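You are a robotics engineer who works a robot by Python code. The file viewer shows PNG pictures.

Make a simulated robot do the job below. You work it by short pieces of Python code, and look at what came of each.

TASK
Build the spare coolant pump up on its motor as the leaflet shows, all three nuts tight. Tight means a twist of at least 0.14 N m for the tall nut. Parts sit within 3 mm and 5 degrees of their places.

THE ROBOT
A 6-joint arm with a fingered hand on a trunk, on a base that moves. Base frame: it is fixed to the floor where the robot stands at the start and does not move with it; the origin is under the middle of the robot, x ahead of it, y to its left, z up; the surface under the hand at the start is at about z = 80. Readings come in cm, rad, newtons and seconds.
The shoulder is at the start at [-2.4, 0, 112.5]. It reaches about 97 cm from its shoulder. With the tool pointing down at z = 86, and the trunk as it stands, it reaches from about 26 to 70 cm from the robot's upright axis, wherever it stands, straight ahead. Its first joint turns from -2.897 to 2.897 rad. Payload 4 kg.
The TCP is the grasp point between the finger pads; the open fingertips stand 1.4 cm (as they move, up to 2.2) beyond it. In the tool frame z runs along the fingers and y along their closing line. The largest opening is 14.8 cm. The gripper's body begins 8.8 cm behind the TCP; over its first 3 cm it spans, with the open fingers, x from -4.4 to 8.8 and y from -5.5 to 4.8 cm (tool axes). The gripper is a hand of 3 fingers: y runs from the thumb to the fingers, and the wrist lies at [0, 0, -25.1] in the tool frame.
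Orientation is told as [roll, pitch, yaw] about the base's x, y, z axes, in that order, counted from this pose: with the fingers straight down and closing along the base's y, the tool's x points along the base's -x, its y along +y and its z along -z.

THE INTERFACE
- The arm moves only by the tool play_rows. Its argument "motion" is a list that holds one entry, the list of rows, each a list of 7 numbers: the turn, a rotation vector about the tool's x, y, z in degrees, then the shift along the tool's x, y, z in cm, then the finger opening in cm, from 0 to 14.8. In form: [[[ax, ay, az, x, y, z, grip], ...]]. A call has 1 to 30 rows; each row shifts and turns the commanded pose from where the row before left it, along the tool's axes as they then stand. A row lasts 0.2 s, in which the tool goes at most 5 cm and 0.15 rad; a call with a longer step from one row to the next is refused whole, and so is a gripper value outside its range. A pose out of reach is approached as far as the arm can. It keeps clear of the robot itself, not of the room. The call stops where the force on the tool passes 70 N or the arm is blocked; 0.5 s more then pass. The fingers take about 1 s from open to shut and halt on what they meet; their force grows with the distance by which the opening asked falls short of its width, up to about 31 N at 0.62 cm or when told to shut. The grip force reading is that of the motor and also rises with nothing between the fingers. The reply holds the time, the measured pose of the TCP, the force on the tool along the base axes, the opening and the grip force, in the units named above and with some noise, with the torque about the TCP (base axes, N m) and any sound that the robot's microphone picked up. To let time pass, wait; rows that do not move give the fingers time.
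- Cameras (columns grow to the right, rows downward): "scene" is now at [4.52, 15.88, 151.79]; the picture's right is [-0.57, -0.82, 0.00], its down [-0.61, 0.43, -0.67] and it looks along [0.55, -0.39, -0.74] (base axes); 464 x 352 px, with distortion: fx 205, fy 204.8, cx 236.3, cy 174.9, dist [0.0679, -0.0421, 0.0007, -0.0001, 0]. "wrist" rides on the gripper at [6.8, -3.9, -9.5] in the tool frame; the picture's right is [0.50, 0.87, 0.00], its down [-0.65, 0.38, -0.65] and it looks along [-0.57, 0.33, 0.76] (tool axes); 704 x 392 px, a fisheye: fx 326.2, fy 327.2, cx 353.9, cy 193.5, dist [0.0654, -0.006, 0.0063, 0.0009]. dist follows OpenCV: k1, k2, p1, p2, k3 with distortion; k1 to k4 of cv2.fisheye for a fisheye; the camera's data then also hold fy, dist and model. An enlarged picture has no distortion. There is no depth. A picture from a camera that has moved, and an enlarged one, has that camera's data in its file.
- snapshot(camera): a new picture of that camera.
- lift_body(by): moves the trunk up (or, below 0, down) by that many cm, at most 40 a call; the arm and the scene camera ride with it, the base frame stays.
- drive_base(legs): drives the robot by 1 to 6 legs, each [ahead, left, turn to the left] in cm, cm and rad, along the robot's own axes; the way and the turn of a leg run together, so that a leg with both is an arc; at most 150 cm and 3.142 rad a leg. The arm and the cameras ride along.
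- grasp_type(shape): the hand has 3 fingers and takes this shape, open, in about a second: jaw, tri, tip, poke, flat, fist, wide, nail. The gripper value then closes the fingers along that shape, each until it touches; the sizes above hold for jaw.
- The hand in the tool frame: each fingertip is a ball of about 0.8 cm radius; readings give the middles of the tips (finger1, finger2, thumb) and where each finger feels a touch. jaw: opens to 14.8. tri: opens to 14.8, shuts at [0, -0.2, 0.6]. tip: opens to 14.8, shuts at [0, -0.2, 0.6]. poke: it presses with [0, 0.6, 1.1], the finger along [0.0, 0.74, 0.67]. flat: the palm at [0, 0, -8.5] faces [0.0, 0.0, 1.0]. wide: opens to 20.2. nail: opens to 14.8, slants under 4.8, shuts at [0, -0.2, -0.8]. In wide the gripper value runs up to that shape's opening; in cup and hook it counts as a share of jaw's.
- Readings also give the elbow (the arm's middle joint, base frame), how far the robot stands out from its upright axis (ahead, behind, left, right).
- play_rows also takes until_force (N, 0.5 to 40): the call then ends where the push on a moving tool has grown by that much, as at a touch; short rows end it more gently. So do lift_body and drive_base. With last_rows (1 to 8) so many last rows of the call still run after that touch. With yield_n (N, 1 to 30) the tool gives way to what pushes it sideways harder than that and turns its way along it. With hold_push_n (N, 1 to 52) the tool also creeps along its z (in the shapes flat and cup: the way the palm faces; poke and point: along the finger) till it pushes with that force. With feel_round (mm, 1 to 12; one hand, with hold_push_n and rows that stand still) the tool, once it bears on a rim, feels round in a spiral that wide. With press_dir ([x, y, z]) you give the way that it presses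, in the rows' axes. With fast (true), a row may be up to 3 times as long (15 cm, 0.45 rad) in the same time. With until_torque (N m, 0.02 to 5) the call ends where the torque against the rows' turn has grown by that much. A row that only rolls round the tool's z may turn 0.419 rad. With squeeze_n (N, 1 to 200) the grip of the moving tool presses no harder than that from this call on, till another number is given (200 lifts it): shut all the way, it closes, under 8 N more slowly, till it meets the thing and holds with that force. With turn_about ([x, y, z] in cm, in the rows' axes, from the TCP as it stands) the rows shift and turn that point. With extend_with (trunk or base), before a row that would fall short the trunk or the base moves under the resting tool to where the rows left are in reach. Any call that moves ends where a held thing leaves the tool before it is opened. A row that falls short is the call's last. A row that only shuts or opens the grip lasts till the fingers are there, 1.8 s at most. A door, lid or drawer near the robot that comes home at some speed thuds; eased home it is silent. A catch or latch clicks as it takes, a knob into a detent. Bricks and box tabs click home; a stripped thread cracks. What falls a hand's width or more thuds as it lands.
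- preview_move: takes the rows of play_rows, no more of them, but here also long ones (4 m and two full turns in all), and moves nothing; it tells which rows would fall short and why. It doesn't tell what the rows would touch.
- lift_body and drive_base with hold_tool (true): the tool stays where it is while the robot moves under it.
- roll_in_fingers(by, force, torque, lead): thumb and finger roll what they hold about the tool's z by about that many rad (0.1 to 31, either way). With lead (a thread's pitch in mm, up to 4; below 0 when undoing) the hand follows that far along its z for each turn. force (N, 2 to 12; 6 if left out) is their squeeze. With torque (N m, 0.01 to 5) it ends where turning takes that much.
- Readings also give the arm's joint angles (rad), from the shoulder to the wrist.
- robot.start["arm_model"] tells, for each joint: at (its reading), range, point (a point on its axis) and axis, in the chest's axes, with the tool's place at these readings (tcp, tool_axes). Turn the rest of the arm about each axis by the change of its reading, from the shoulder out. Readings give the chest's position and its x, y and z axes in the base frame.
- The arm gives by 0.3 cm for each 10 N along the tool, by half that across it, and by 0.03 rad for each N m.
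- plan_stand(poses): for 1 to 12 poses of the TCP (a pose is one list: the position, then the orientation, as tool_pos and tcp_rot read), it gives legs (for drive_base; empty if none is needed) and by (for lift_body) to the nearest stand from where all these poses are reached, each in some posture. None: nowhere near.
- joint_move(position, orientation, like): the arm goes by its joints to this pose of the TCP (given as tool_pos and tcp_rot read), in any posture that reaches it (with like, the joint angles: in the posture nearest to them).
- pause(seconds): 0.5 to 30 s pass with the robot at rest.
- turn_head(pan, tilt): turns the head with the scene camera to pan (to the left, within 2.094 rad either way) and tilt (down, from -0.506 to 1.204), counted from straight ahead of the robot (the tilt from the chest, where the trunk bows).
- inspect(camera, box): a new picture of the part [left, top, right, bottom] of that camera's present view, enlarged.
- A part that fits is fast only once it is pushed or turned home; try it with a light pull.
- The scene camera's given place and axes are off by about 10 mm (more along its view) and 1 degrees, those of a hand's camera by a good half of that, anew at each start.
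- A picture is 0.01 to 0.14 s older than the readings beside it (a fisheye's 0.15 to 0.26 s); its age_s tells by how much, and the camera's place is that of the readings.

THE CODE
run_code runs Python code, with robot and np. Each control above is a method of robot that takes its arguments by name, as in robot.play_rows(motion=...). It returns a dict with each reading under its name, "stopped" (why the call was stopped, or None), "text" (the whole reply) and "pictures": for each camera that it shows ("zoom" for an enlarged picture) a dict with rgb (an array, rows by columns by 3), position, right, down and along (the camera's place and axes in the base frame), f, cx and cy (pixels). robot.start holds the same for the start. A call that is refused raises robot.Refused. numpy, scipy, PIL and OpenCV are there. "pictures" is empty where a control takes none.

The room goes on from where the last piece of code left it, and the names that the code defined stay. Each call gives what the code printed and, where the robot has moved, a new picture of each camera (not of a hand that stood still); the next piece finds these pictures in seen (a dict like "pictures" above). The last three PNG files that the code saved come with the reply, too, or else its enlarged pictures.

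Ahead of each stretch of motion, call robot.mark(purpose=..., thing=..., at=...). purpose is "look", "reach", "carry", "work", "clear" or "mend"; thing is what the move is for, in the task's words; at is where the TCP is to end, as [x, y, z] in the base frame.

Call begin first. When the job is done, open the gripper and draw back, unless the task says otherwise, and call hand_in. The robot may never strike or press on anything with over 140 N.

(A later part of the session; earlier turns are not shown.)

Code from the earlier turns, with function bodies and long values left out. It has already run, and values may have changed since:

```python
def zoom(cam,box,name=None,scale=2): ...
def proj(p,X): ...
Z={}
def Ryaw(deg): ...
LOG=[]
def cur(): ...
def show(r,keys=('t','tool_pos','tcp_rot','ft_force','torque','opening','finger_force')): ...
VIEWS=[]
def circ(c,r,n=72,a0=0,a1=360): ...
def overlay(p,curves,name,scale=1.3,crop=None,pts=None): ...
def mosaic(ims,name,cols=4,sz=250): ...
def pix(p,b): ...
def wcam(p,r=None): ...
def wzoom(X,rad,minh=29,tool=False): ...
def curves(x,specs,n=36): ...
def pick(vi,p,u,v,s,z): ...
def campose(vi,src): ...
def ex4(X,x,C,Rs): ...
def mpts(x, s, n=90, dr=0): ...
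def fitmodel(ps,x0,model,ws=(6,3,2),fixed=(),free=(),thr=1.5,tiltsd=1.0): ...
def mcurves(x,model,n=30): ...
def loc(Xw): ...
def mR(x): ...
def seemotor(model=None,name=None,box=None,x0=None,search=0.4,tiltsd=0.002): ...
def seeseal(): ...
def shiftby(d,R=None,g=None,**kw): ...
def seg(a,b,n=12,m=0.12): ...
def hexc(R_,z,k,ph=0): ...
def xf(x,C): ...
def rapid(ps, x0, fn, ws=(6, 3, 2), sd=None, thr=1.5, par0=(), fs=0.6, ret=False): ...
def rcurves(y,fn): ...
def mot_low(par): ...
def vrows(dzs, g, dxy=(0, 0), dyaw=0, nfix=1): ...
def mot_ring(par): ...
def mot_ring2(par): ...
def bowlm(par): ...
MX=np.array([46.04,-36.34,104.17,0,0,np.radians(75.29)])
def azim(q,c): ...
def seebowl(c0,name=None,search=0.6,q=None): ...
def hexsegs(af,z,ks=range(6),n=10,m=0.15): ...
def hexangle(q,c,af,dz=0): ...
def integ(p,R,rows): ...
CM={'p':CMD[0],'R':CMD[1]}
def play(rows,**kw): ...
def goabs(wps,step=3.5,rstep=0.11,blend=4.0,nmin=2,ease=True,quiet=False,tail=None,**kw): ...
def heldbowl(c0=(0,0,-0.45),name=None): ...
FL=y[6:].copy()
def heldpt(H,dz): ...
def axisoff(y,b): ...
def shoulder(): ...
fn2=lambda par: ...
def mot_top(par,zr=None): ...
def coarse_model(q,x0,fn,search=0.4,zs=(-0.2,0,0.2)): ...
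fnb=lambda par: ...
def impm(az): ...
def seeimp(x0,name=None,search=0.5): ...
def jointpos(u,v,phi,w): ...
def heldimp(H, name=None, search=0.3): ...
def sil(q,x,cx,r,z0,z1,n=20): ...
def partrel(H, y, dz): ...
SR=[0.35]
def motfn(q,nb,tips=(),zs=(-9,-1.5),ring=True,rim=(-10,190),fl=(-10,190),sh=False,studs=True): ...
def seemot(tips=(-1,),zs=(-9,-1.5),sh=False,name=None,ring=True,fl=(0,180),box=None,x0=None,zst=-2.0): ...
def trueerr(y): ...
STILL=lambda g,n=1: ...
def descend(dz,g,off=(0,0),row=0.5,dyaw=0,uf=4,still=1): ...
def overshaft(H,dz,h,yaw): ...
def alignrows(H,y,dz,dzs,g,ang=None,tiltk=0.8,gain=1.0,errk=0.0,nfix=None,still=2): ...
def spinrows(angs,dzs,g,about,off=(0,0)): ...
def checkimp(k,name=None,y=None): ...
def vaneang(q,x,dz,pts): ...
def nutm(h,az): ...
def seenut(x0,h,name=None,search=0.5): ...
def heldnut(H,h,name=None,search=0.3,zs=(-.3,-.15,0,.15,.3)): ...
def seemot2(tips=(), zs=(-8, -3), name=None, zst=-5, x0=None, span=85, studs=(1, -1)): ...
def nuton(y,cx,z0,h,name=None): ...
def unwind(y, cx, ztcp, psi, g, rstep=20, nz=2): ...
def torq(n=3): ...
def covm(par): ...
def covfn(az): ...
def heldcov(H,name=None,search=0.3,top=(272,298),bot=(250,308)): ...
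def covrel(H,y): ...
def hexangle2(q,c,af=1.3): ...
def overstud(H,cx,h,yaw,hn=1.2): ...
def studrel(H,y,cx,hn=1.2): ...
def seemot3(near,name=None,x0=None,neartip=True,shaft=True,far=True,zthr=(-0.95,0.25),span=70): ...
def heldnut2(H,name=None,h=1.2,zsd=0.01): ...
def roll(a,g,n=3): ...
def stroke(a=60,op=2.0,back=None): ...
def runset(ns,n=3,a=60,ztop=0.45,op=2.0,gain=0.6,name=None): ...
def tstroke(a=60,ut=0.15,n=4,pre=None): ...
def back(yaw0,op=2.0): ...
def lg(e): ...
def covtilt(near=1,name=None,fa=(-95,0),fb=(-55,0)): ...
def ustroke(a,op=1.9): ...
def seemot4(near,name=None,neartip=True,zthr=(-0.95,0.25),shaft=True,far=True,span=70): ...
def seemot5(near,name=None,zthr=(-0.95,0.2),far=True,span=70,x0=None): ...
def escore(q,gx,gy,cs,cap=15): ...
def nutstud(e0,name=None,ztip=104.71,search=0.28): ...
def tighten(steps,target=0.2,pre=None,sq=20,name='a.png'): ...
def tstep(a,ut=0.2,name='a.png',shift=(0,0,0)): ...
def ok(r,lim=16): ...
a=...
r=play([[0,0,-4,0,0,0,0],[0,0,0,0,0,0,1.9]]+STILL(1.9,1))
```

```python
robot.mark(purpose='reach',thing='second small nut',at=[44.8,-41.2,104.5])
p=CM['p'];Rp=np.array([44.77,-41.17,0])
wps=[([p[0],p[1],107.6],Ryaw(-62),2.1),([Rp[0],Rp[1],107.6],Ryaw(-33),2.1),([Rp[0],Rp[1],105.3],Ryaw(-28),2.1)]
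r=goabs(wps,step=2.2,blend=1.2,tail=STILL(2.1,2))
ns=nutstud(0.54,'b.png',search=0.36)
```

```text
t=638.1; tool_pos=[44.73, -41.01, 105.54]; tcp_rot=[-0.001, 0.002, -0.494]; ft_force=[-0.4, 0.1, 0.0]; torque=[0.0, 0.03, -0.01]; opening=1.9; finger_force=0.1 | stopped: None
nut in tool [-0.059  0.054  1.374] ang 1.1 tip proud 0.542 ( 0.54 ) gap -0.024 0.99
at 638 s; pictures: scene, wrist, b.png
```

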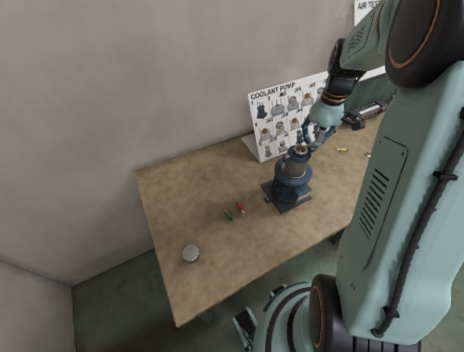

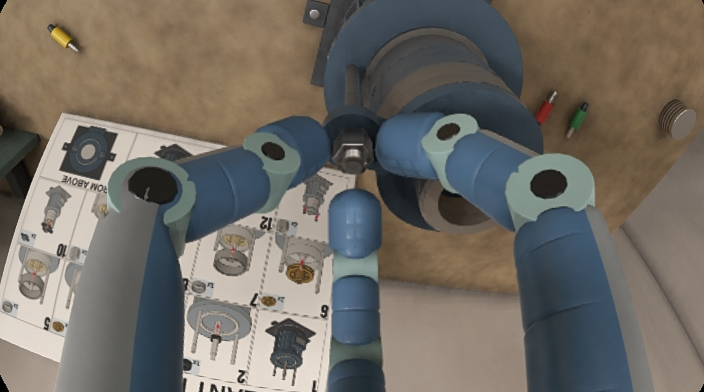

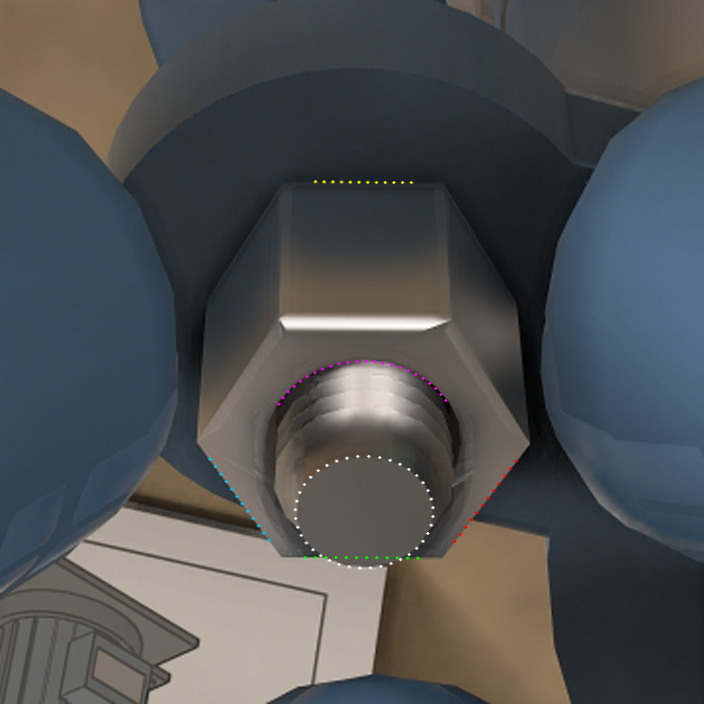

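```python
robot.mark(purpose='work',thing='second small nut',at=[44.8,-41.2,104.5])
r=play([[0,0,0,-0.01,0.02,0.3,2.0],[0,0,0,-0.01,0.01,0.35,1.9],[0,0,0,0,0,0.22,1.75]]+STILL(1.75,2),until_force=4);lg(LOG[-1])
ns=nutstud(0.54,'b.png')
```

```text
639.9 5 {'until_force': 4} yaw -27.8 z 104.48 F [-0.3, -0.2, 0.1] T [-0.01, 0.01, 0.02] op 1.74 0.1 
    az [ 31. 150. -91.] r [1.8  1.6  1.64] z [0.64 0.58 0.65] touch None []
nut in tool [-0.061  0.04   0.421] ang 1.5 tip proud 0.54 ( 0.536 ) gap -0.022 0.99
at 640 s; pictures: scene, wrist, b.png
```

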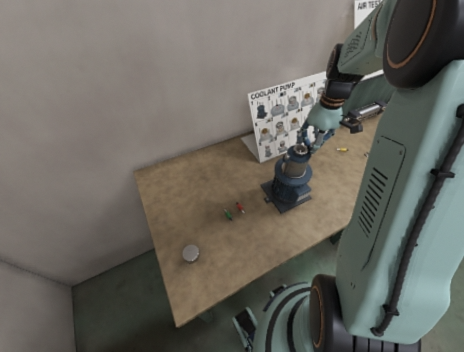

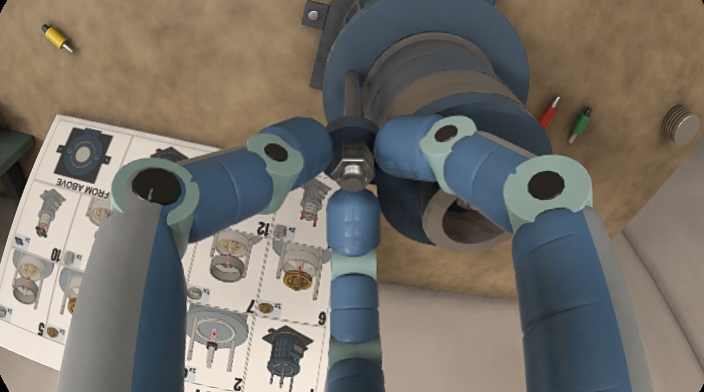

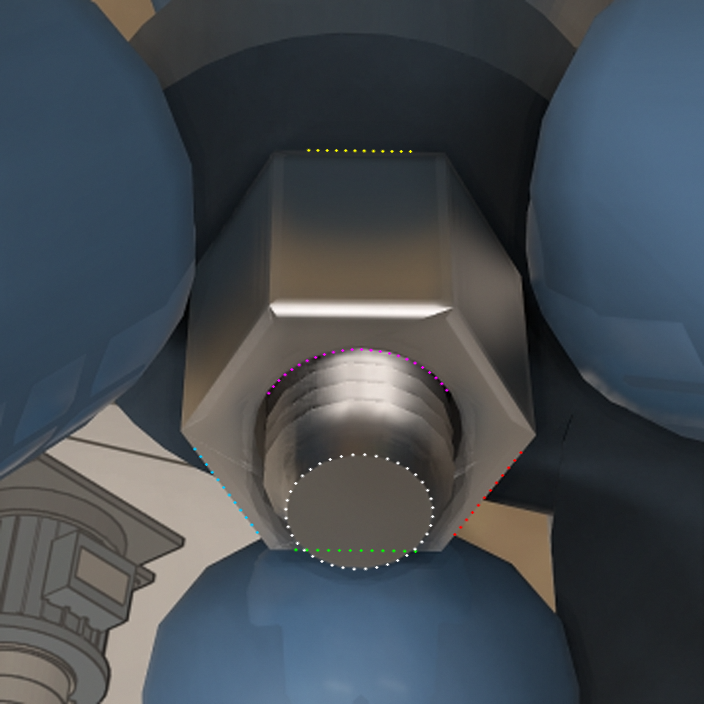

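```python
r=play([[0,0,0,-0.01,0.01,0.03,1.75],[0,0,0,0,0,0,0]],squeeze_n=6);lg(LOG[-1])
r=play(STILL(0,6),squeeze_n=20);lg(LOG[-1])
for a in (13,7,5,4):
    if r['stopped'] or r['torque'][2]>=0.2 or not ok(r,17): break
    r=play(roll(a,0,2)+STILL(0,1),until_torque=max(0.1,0.25-r['torque'][2]));lg(LOG[-1]);print(r['stopped'])
r=play([[0,0,-5,0,0,0,0],[0,0,-4,0,0,0,1.7]]+STILL(1.7,2));lg(LOG[-1])
ns=nutstud(0.542,'b.png')
```

```text
640.9 2 {'squeeze_n': 6} yaw -27.8 z 104.48 F [-0.4, 0.0, -0.3] T [0.02, 0.01, 0.0] op 0.71 3.4 
    az [ 28. 149. -91.] r [1.14 1.12 1.06] z [0.52 0.58 0.53] touch [[0.49, 0.26, 0.5], [-0.57, 0.35, 0.59], [-0.02, -0.53, 0.57]] []
642.6 6 {'squeeze_n': 20} yaw -28.0 z 104.46 F [0.1, -1.0, -0.1] T [-0.02, -0.01, -0.01] op 0.66 20.0 
    az [ 35. 150. -90.] r [0.99 0.98 0.89] z [0.46 0.49 0.46] touch [[0.65, 0.29, 0.4], [-0.58, 0.34, 0.52], [-0.03, -0.56, 0.46]] []
644.1 3 {'until_torque': 0.26} yaw -41.0 z 104.44 F [0.6, -4.0, -2.0] T [-0.01, 0.01, 0.09] op 0.67 20.5 
    az [ 16. 132. -90.] r [0.91 0.94 0.89] z [0.46 0.51 0.46] touch [[0.58, 0.3, 0.59], [-0.35, 0.53, 0.53], [0.14, -0.58, 0.56]] []
None
646.0 4 {} yaw -32.0 z 104.48 F [-0.4, -0.3, -0.3] T [-0.01, 0.01, -0.03] op 1.82 0.0 
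    az [ 29. 146. -89.] r [1.57 1.65 1.58] z [0.65 0.58 0.46] touch None []
nut in tool [0.007 0.047 0.387] ang -2.6 tip proud 0.541 ( 0.538 ) gap -0.023 1.0
at 646 s; pictures: scene, wrist, b.png
```

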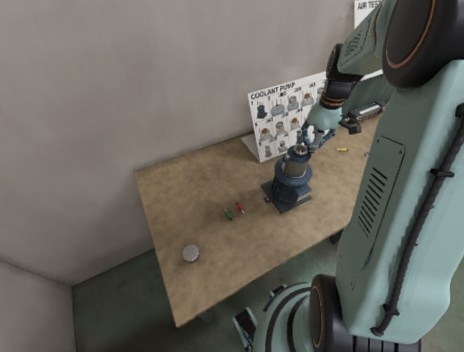

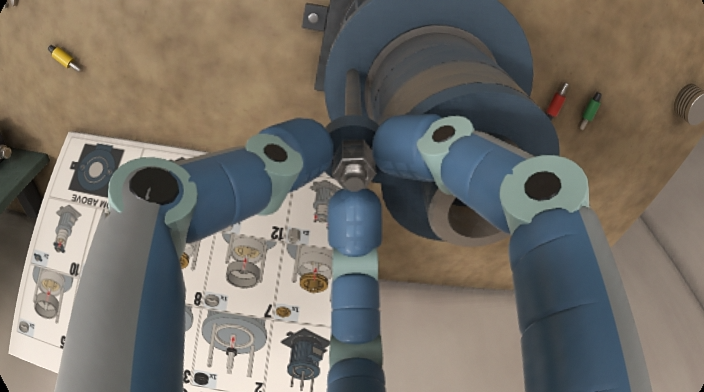

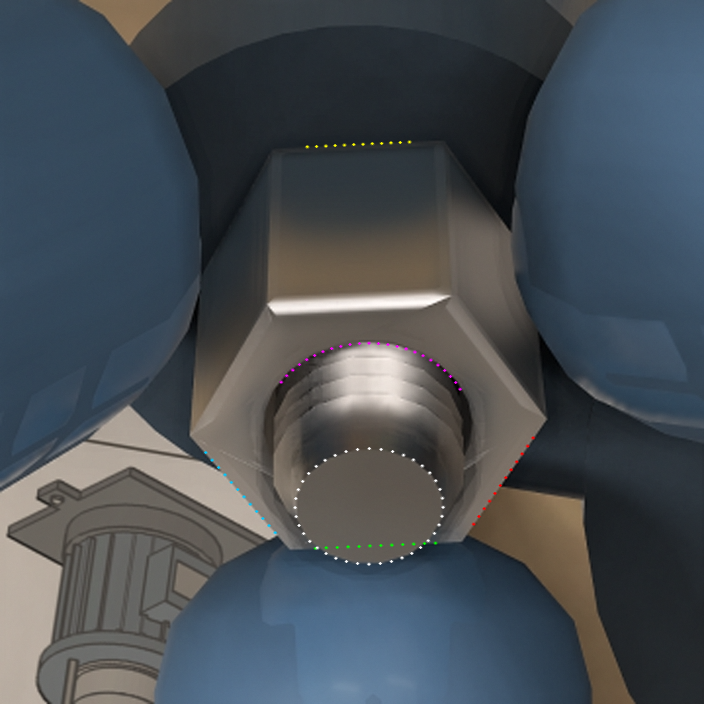

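```python
r=play([[0,0,-2.5,0.02,0.02,0.0,1.7],[0,0,0,0,0,0,0]],squeeze_n=5);lg(LOG[-1])
r=play(STILL(0,6),squeeze_n=20);lg(LOG[-1])
for a in (14,6,4,3):
    if r['stopped'] or r['torque'][2]>=0.2 or not ok(r,26): break
    r=play(roll(a,0,2)+STILL(0,1),until_torque=max(0.1,0.25-r['torque'][2]));lg(LOG[-1]);print(r['stopped'])
r=play([[0,0,-6,0,0,0,0],[0,0,-6,0,0,0,1.8]]+STILL(1.8,2));lg(LOG[-1])
ns=nutstud(0.542,'b.png')
```

```text
648.1 2 {'squeeze_n': 5} yaw -29.2 z 104.5 F [-0.7, 0.6, 1.4] T [-0.02, 0.01, -0.01] op 0.71 3.6 
    az [ 30. 145. -92.] r [0.89 1.24 1.21] z [0.53 0.61 0.61] touch [[0.49, 0.24, 0.5], [-0.57, 0.4, 0.61], [-0.02, -0.68, 0.66]] []
649.5 6 {'squeeze_n': 20} yaw -29.3 z 104.49 F [-0.7, 0.4, -0.4] T [-0.02, 0.0, -0.03] op 0.68 13.5 
    az [ 30. 144. -91.] r [0.89 1.1  1.11] z [0.53 0.47 0.53] touch [[0.52, 0.27, 0.61], [-0.57, 0.42, 0.51], [-0.04, -0.6, 0.54]] []
650.6 3 {'until_torque': 0.28} yaw -43.2 z 104.51 F [-0.2, -0.4, 0.5] T [0.12, 0.08, 0.13] op 0.66 20.2 
    az [ 24. 133. -91.] r [0.89 0.95 1.11] z [0.63 0.49 0.53] touch [[0.6, 0.38, 1.08], [-0.41, 0.51, 0.52], [0.15, -0.71, 0.51]] []
None
651.7 3 {'until_torque': 0.12} yaw -49.0 z 104.51 F [-0.3, -1.4, 1.1] T [0.18, 0.06, 0.16] op 0.68 20.2 
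    az [ 19. 127. -91.] r [1.03 1.01 1.11] z [0.69 0.44 0.53] touch [[0.62, 0.41, 1.17], [-0.41, 0.48, 0.46], [0.04, -0.69, 0.55]] []
None
652.8 3 {'until_torque': 0.1} yaw -53.3 z 104.51 F [1.1, -1.7, 1.9] T [0.12, 0.02, 0.16] op 0.69 20.1 
    az [ 20. 132. -91.] r [0.88 1.07 1.11] z [0.65 0.55 0.53] touch [[0.52, 0.53, 1.21], [-0.49, 0.54, 0.73], [0.02, -0.67, 0.5]] []
None
653.6 3 {'until_torque': 0.1} yaw -56.6 z 104.5 F [-3.0, 10.5, -0.6] T [0.11, 0.1, -0.03] op 0.69 19.7 
    az [ 55. 137. -92.] r [0.47 1.25 0.58] z [0.34 0.63 0.22] touch [[0.05, 0.42, 0.93], [-1.01, 0.51, 0.96], [-0.27, -0.62, 0.93]] []
None
654.9 4 {} yaw -44.7 z 104.48 F [0.5, -0.3, 1.3] T [-0.03, 0.03, 0.03] op 1.84 0.0 
    az [ 36. 144. -91.] r [1.22 1.82 1.2 ] z [0.42 0.6  0.4 ] touch None []
nut in tool [-0.131  0.07   0.321] ang -16.0 tip proud 0.551 ( 0.546 ) gap -0.033 1.0
at 655 s; pictures: scene, wrist, b.png
```

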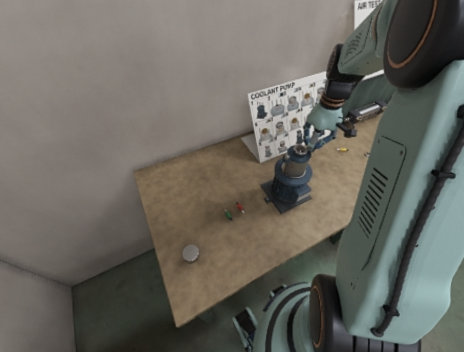

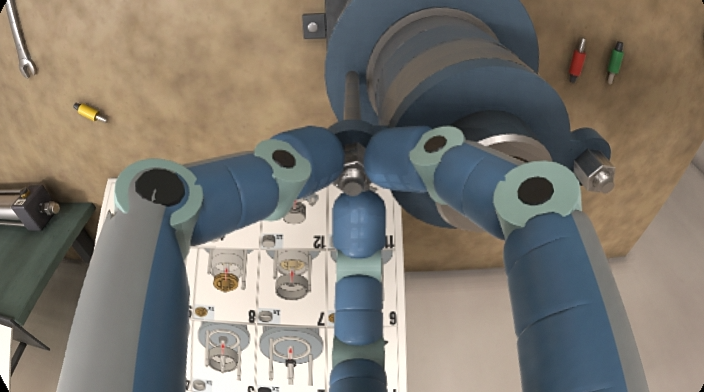

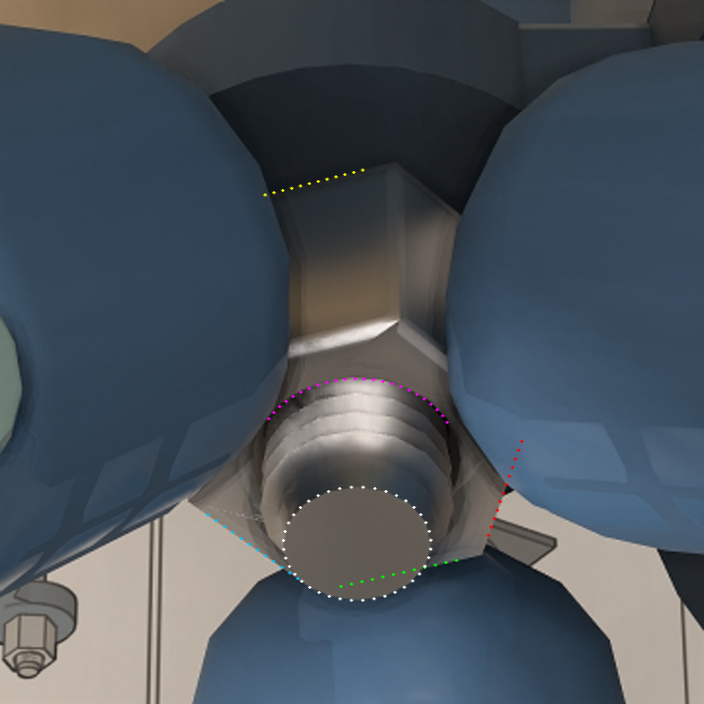

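```python
z=zoom('wrist',[255,175,325,245],None);z2=zoom('scene',[272,128,296,152],None)
z3=zoom('scene',[300,108,334,142],None)
q=robot.snapshot(camera='scene')['pictures']['scene'];uv=proj(q,np.array([[50.7,6.4,81.5]]))[0];z4=zoom('scene',[int(uv[0])-18,int(uv[1])-18,int(uv[0])+18,int(uv[1])+18]);Z['str2']=z4
mosaic([np.rot90(z['rgb'],2).copy(),z2['rgb'],z3['rgb'],z4['rgb']],'a.png',2,560)
print([k for k in Z.keys()])
```

```text
['w_a', 'w_motor', 'w_motor2', 's_motor', 's_left', 's_left2', 'w_b', 'w_c', 's2_motor', 'w3_seal', 'w3_tips', 's3', 'w4_tips', 'm1', 'm1s', 'm1i', 'b3', 'i2', 'i3', 'tn', 'nB', 'nA', 'thread', 'thread_y', 'cov', 'str', 'n2B', 'n2A', 'nA3', 't0', 't1', 't2', 'str2']
at 655 s; pictures: a.png
```

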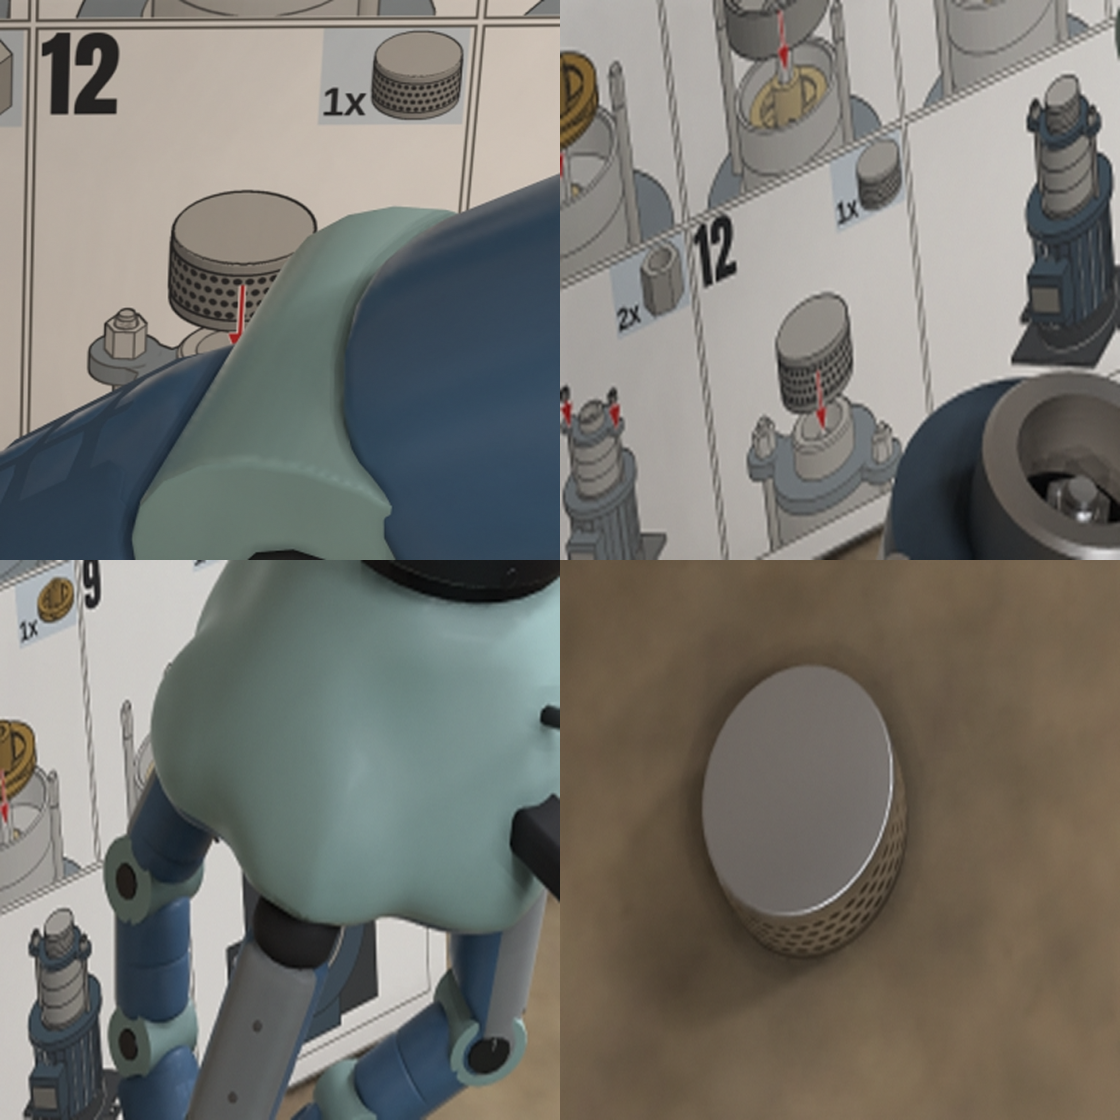

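```python
robot.mark(purpose='clear',thing='second small nut',at=[44.8,-41.2,109])
r=play([[0,0,0,0,0,0,2.4]],squeeze_n=200);lg(LOG[-1])
robot.mark(purpose='reach',thing='strainer',at=[50.7,6.4,82.4])
p=CM['p']
wps=[([p[0],p[1],109.5],Ryaw(-44.7),2.8),([48.5,-18,107.5],Ryaw(-44.7),6),([50.7,6.4,91],Ryaw(-44.7),8.5),([50.7,6.4,86.5],Ryaw(-44.7),8.5)]
r=goabs(wps,tail=STILL(8.5,2))
q=wzoom(np.array([50.7,6.4,81.8]),3.6);Z['str3']=q
S0=np.r_[50.7,6.4,82.75,0,0,0]
overlay(q,rcurves(S0,lambda par:[circ([0,0,0],2.6,60),circ([0,0,-2.75],2.6,40,100,230)]),'a.png',1.1)
```

```text
655.5 1 {'squeeze_n': 200} yaw -44.7 z 104.49 F [-0.2, 0.8, -0.3] T [0.0, 0.01, 0.02] op 2.51 0.1 
    az [ 31. 150. -90.] r [1.97 1.93 2.03] z [0.51 0.68 0.57] touch None []
t=660.0; tool_pos=[50.69, 6.37, 86.53]; tcp_rot=[-0.003, 0.0, -0.78]; ft_force=[-0.1, 0.6, -0.2]; torque=[-0.05, 0.01, 0.0]; opening=8.45; finger_force=0.0 | stopped: None
at 660 s; pictures: scene, wrist, a.png
```

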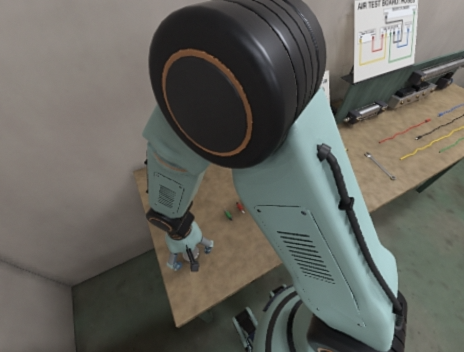

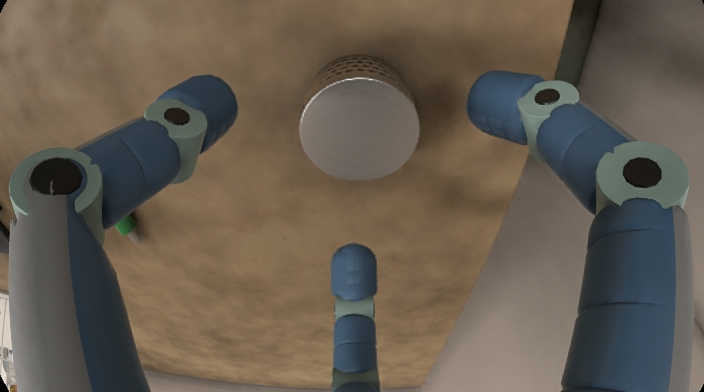

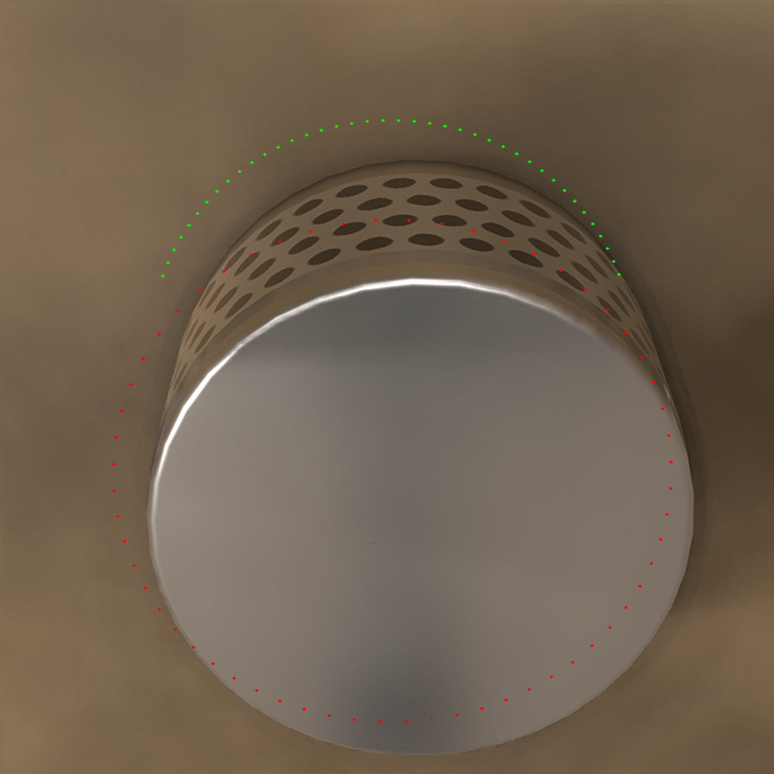

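```python
q=wzoom(np.array([51.1,6.6,81.8]),3.7)
fn=lambda par:[circ([0,0,par[1]],par[0],70),circ([0,0,0],par[0],40,115,215)]
best=None
for h0 in(3.0,3.2,3.4):
    x0=coarse_model(q,np.r_[51.0,6.6,80.0,0,0,0],lambda par:fn((2.45,h0)),0.5,zs=(0,))
    ys,info=rapid(q,x0,fn,sd=[5,5,.01,.002,.002,.001,1,1],ws=(14,9,6,4,3),fs=1.0,par0=(2.45,h0));print(h0,ys[:3],ys[6:],info['inl'],info['n'])
    if best is None or info['inl']*info['n']>best[0]: best=(info['inl']*info['n'],ys)
SS=best[1];overlay(q,[xf(SS,C) for C in fn(SS[6:])],'a.png',1.1)
```

```text
3.0 [51.295  6.524 80.   ] [2.611 2.628] 0.82 97
3.2 [51.038  6.573 80.   ] [2.517 3.069] 0.84 98
3.4 [51.038  6.573 80.   ] [2.517 3.069] 0.84 98
at 660 s; pictures: a.png
```

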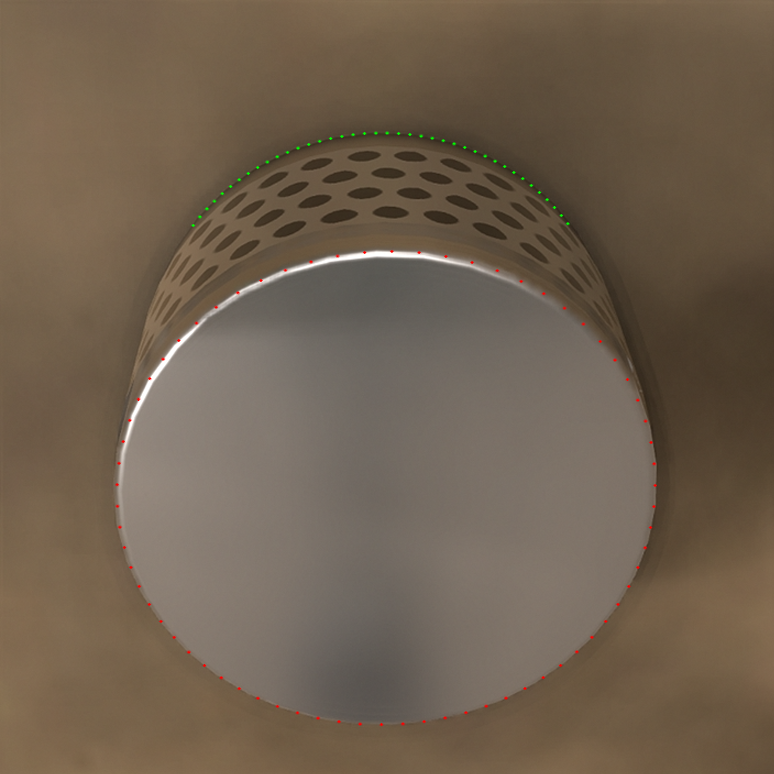

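```python
t=np.array([SS[0]-0.05,SS[1]-0.02,82.35])
r=goabs([(t+[0,0,2.0],Ryaw(-44.7),7.2),(t,Ryaw(-44.7),6.4)],step=1.3,blend=1.0,tail=STILL(6.4,1),until_force=5)
r=play([[0,0,0,0,0,0,0]]+STILL(0,1),squeeze_n=10);lg(LOG[-1])
robot.mark(purpose='carry',thing='strainer',at=[46.04,-36.34,105.4])
r=play(vrows([0.6,1.0,1.2,0.8,0,0],0));lg(LOG[-1])
def heldstr(H,name=None,R_=2.52,h=3.07,search=0.4,zs=(-.2,0,.2),bot=True,sd=None):
    H=np.array(H[:6],float);q=wzoom(H[:3]+[0,0,1.0],3.3,tool=True)
    cs=[circ([0,0,0],R_,90)]+([circ([0,0,h],R_,30,-55,-5)] if bot else [])
    y,info=rapid(q,coarse_model(q,H,lambda par:cs,search,zs=zs),lambda par:cs,sd=sd or [5,5,5,.1,.1,.0001],ws=(12,8,5,3,2),fs=1.0)
    print('held strainer',y[:3],np.degrees(y[3:5]),info['n'],info['inl'],info['se'][:3],np.degrees(info['se'][3:5]))
    if name: overlay(q,rcurves(y,lambda par:cs),name,1.1)
    return y
HS=heldstr([0,0,-0.7,0,0,0],'a.png')
```

```text
t=662.3; tool_pos=[50.74, 6.47, 82.3]; tcp_rot=[-0.001, 0.0, -0.78]; ft_force=[-0.8, 0.2, -0.7]; torque=[-0.01, 0.02, 0.0]; opening=6.25; finger_force=0.1 | stopped: None
663.9 2 {'squeeze_n': 10} yaw -44.7 z 82.28 F [-0.7, -0.8, 1.0] T [-0.03, -0.03, 0.01] op 4.43 10.0 
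    az [ 30. 150. -90.] r [3.02 3.12 2.98] z [0.63 0.7  0.62] touch [[2.2, 1.39, 0.54], [-2.3, 1.27, 0.55], [0.15, -2.44, 0.62]] []
665.4 6 {} yaw -44.7 z 86.01 F [-0.6, -0.6, -0.6] T [0.01, 0.0, -0.03] op 4.43 9.8 
    az [ 28. 150. -90.] r [3.13 3.12 2.98] z [0.66 0.7  0.62] touch [[2.25, 1.25, 0.55], [-2.14, 1.22, 0.6], [0.11, -2.4, 0.56]] []
held strainer [-0.027  0.104 -0.652] [0.199 0.763] 103 0.99 [0.003 0.002 0.004] [0.086 0.068]
at 665 s; pictures: scene, wrist, a.png
```

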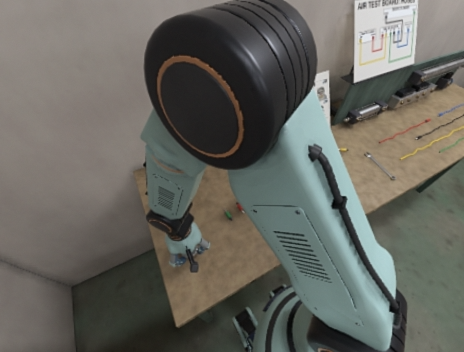

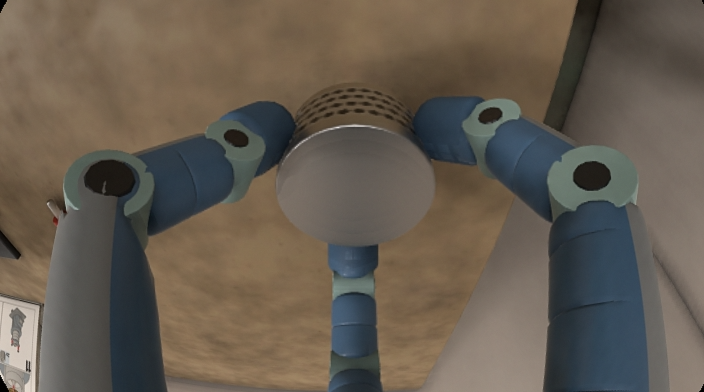

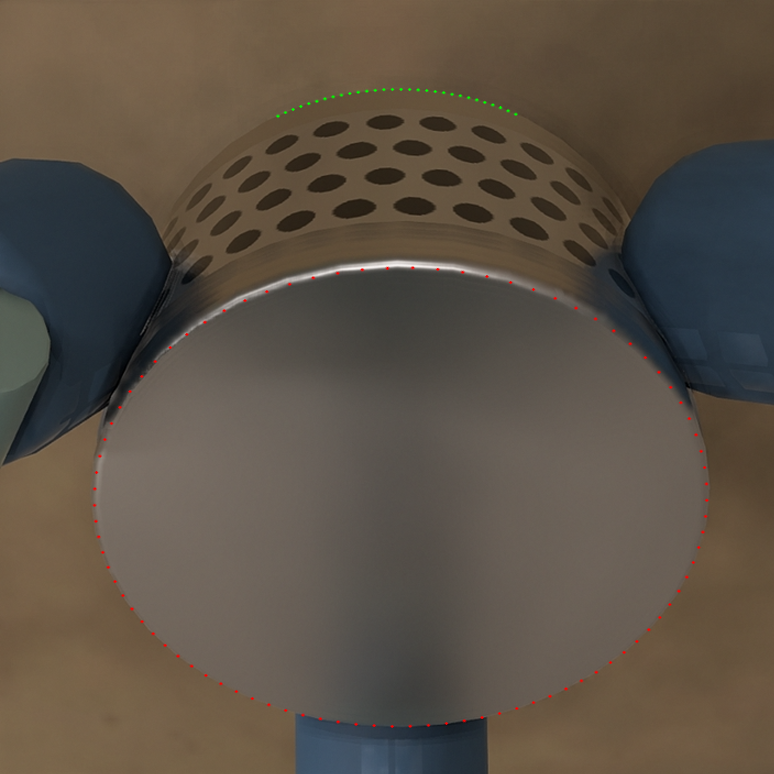

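```python
HS=heldstr([0.03,0.06,-0.75,0,0,0],None,R_=2.495,search=0.12,zs=(0,))
t=overshaft(HS,3.07,0.65+0.7,-44.7)+[0,0.1,0];print(t)
wps=[([50,1,99],Ryaw(-44.7),0),([48,-18,110],Ryaw(-44.7),0),([46.3,-33.5,109.8],Ryaw(-44.7),0),(t,Ryaw(-44.7),0)]
r=goabs(wps,tail=STILL(0,3))
HS=heldstr(HS,'a.png',R_=2.495,search=0.2,zs=(0,))
zoom('scene',[275,128,325,178],'c.png',1.2)
```

```text
held strainer [ 0.015  0.071 -0.709] [0.024 0.734] 99 1.0 [0.003 0.002 0.004] [0.087 0.065]
[ 46.03  -36.328 107.881]
t=669.7; tool_pos=[46.09, -36.11, 107.91]; tcp_rot=[-0.001, 0.0, -0.78]; ft_force=[0.7, -0.4, 0.0]; torque=[0.0, -0.01, -0.01]; opening=4.43; finger_force=9.6 | stopped: None
held strainer [ 0.038  0.076 -0.708] [-0.25   0.291] 97 0.95 [0.003 0.003 0.004] [0.096 0.067]
at 670 s; pictures: scene, wrist, a.png, c.png
```

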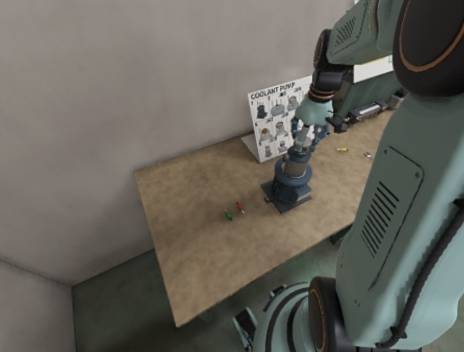

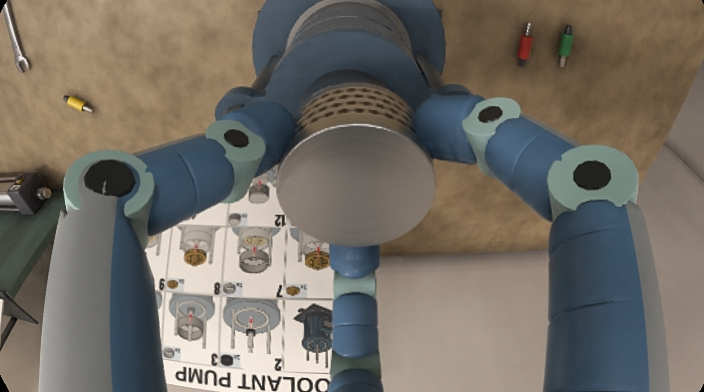

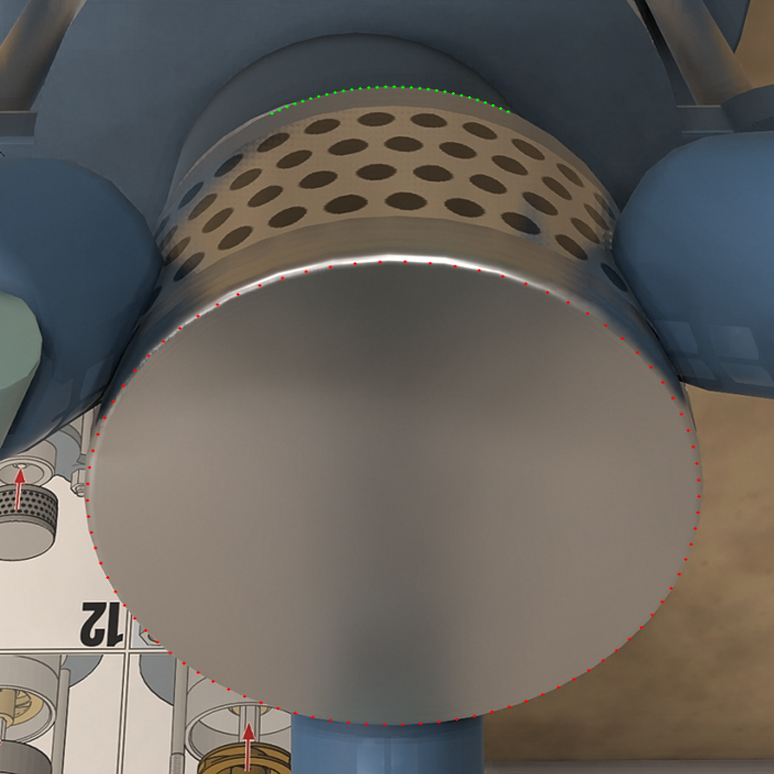

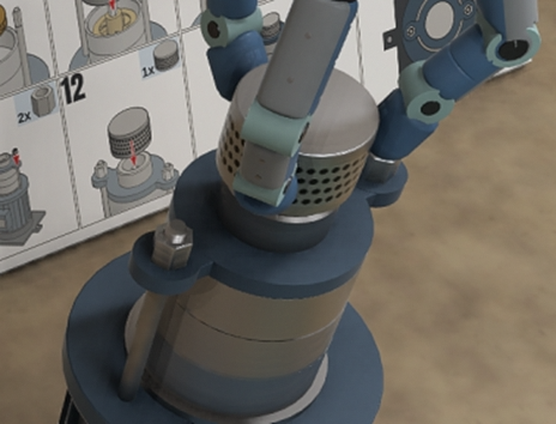

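```python
def seecov(name=None,neck=True):
    x0=MX;f=wcam(dict(VIEWS[0]['full']));o=mR(x0).T@(f['position']-x0[:3]);az=np.degrees(np.arctan2(o[1],o[0]))
    q=wcam(robot.inspect(camera='wrist',box=[215,0,490,135])['pictures']['zoom']);qs=[q]
    base=[circ([0,0,FL[0]],FL[1],30,az-85,az-35),circ([0,0,FL[0]],FL[1],30,az+35,az+85),circ([0,0,-9.17],4.195,40,az-50,az+50)]
    for s in(1,-1): base+=sil(q,x0,(5*s,0),SR[0],-8,-4.5)
    cov=[circ([0,0,0],3.8,60,az-62,az+62),circ([0,0,-.8],3.8,40,az-40,az+40)]+([circ([0,0,0],2.2,30,az-45,az+45)] if neck else [])
    base+=[C+[0,0,-1.15] for C in cov];fn=lambda par:base
    y,info=rapid(q,coarse_model(q,x0,fn,0.45),fn,sd=[5,5,5,.003,.003,.005],ws=(8,5,3,2),fs=1.0)
    c0=y.copy();c0[:3]=xf(y,np.array([[0,0,-1.15]]))[0]
    c,i2=rapid(q,c0,lambda par:cov,sd=[5,5,.02,.001,.001,.0001],ws=(6,4,3,2),fs=1.0)
    print('motor',y[:3],np.degrees(y[3:6]),info['inl'],'cover-motor',c[:3]-c0[:3],i2['inl'])
    if name: overlay(q,rcurves(y,fn),name,1.4)
    return y,c
def strrel(H,c):
    p,R=cur();b=heldpt(H,3.07);top=xf(c,np.array([[0,0,1.8]]))[0];tl=np.degrees(np.cross(-(R@mR(H)[:,2]),mR(c)[:,2]))[:2]
    print('off',(top-b)[:2],'rim over neck top',round(b[2]-top[2],2),'tilt',tl);return (top-b)[:2],b[2]-top[2]
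y,c=seecov('b.png');off,h=strrel(HS,c);trueerr(y)
```

```text
motor [ 46.182 -36.378 104.099] [ 0.345  0.463 75.595] 0.92 cover-motor [ 0.005 -0.003 -0.017] 0.93
off [ 0.078 -0.374] rim over neck top 0.82 tilt [-0.004  0.393]
true-cmd [-0.082  0.257  0.1  ] read-cmd [0.06  0.218 0.029]
at 670 s; pictures: b.png
```

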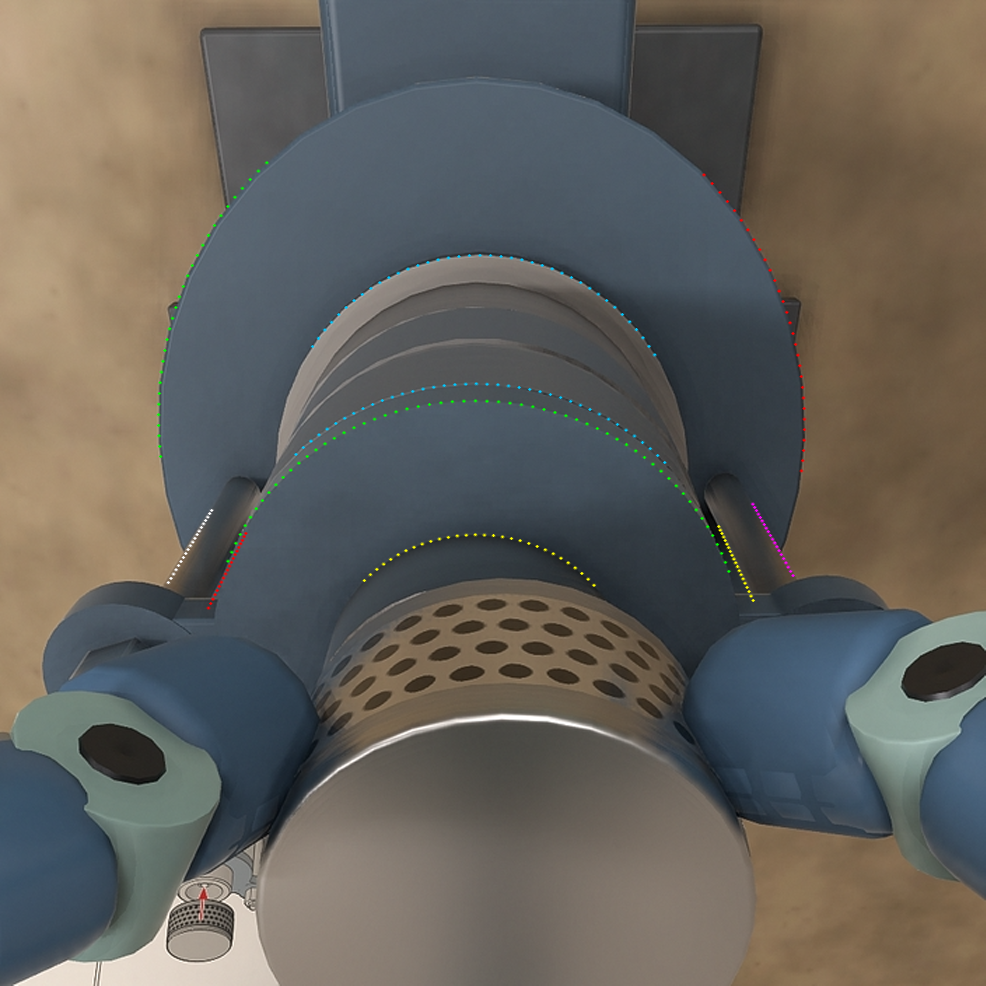

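```python
r=play(vrows([-0.2,-0.2,-0.12,0,0],0,(0.0,-0.24),nfix=3),until_force=4);show(r)
HS=heldstr(HS,None,R_=2.495,search=0.12,zs=(0,));y,c=seecov('b.png');off,h=strrel(HS,c);trueerr(y)
zoom('scene',[283,136,317,170],'c.png',1.3)
```

```text
t=670.9; tool_pos=[45.97, -36.52, 107.4]; tcp_rot=[-0.001, 0.0, -0.78]; ft_force=[1.0, 0.3, -1.5]; torque=[-0.03, -0.03, -0.01]; opening=4.43; finger_force=10.4 | stopped: None
held strainer [ 0.042  0.077 -0.719] [-0.242  0.302] 103 0.94 [0.003 0.002 0.004] [0.092 0.065]
motor [ 46.123 -36.354 104.12 ] [ 0.373  0.436 75.721] 0.92 cover-motor [ 0.006 -0.003 -0.018] 0.92
off [0.144 0.055] rim over neck top 0.3 tilt [0.016 0.351]
true-cmd [-0.143  0.062  0.089] read-cmd [-0.06   0.048  0.039]
at 671 s; pictures: scene, wrist, b.png, c.png
```

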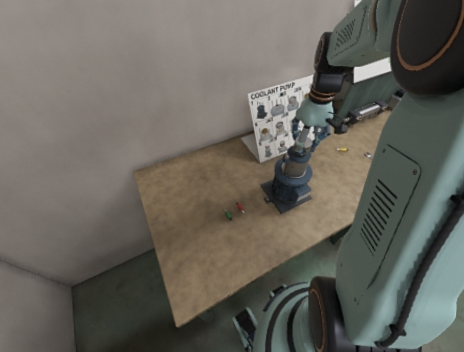

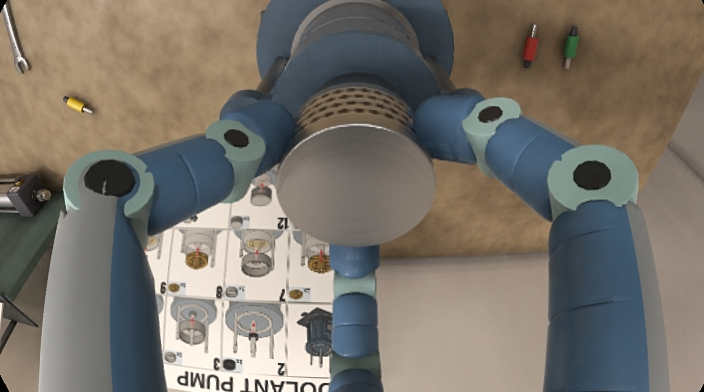

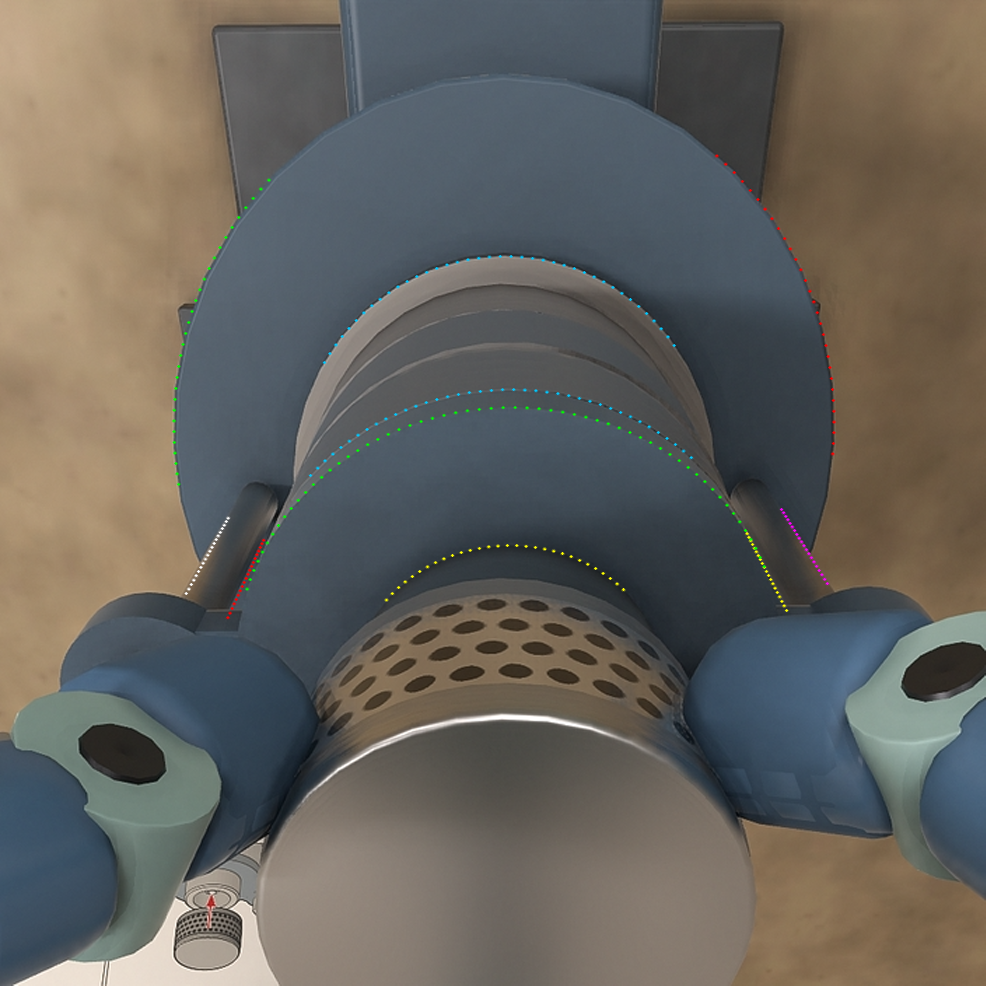

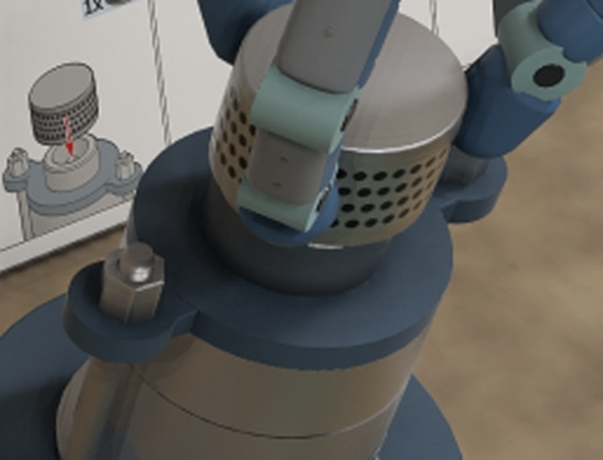

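```python
r=play(vrows([-0.1,-0.12,-0.15,-0.2,-0.3,-0.35,-0.35,-0.3,-0.2,-0.15,-0.1,0],0,(0.08,0.03),nfix=2),until_force=7);lg(LOG[-1]);print(r['stopped']);print([l for l in r['text'].split('\n') if 'sound' in l or 'click' in l])
HS=heldstr(HS,'a.png',R_=2.495,search=0.2,zs=(-.2,0),bot=False,sd=[5,5,5,.05,.05,.0001]);y,c=seecov('b.png',neck=False);off,h=strrel(HS,c)
zoom('scene',[283,138,317,172],'c.png',1.3)
```

```text
673.7 12 {'until_force': 7} yaw -44.7 z 105.45 F [0.8, 0.2, 9.7] T [-0.06, -0.02, 0.0] op 4.25 10.6 
    az [ 33. 149. -90.] r [2.78 2.76 2.6 ] z [0.53 0.49 0.51] touch None ['heard: snap']
None
[]
held strainer [ 0.031  0.115 -0.642] [0.046 1.003] 71 0.93 [0.006 0.004 0.008] [0.124 0.108]
motor [ 46.135 -36.33  104.189] [ 0.26   0.45  75.016] 0.94 cover-motor [ 0.004 -0.001 -0.009] 0.97
off [ 0.136 -0.066] rim over neck top -1.81 tilt [-0.214 -0.365]
at 677 s; pictures: scene, wrist, a.png, b.png, c.png
```

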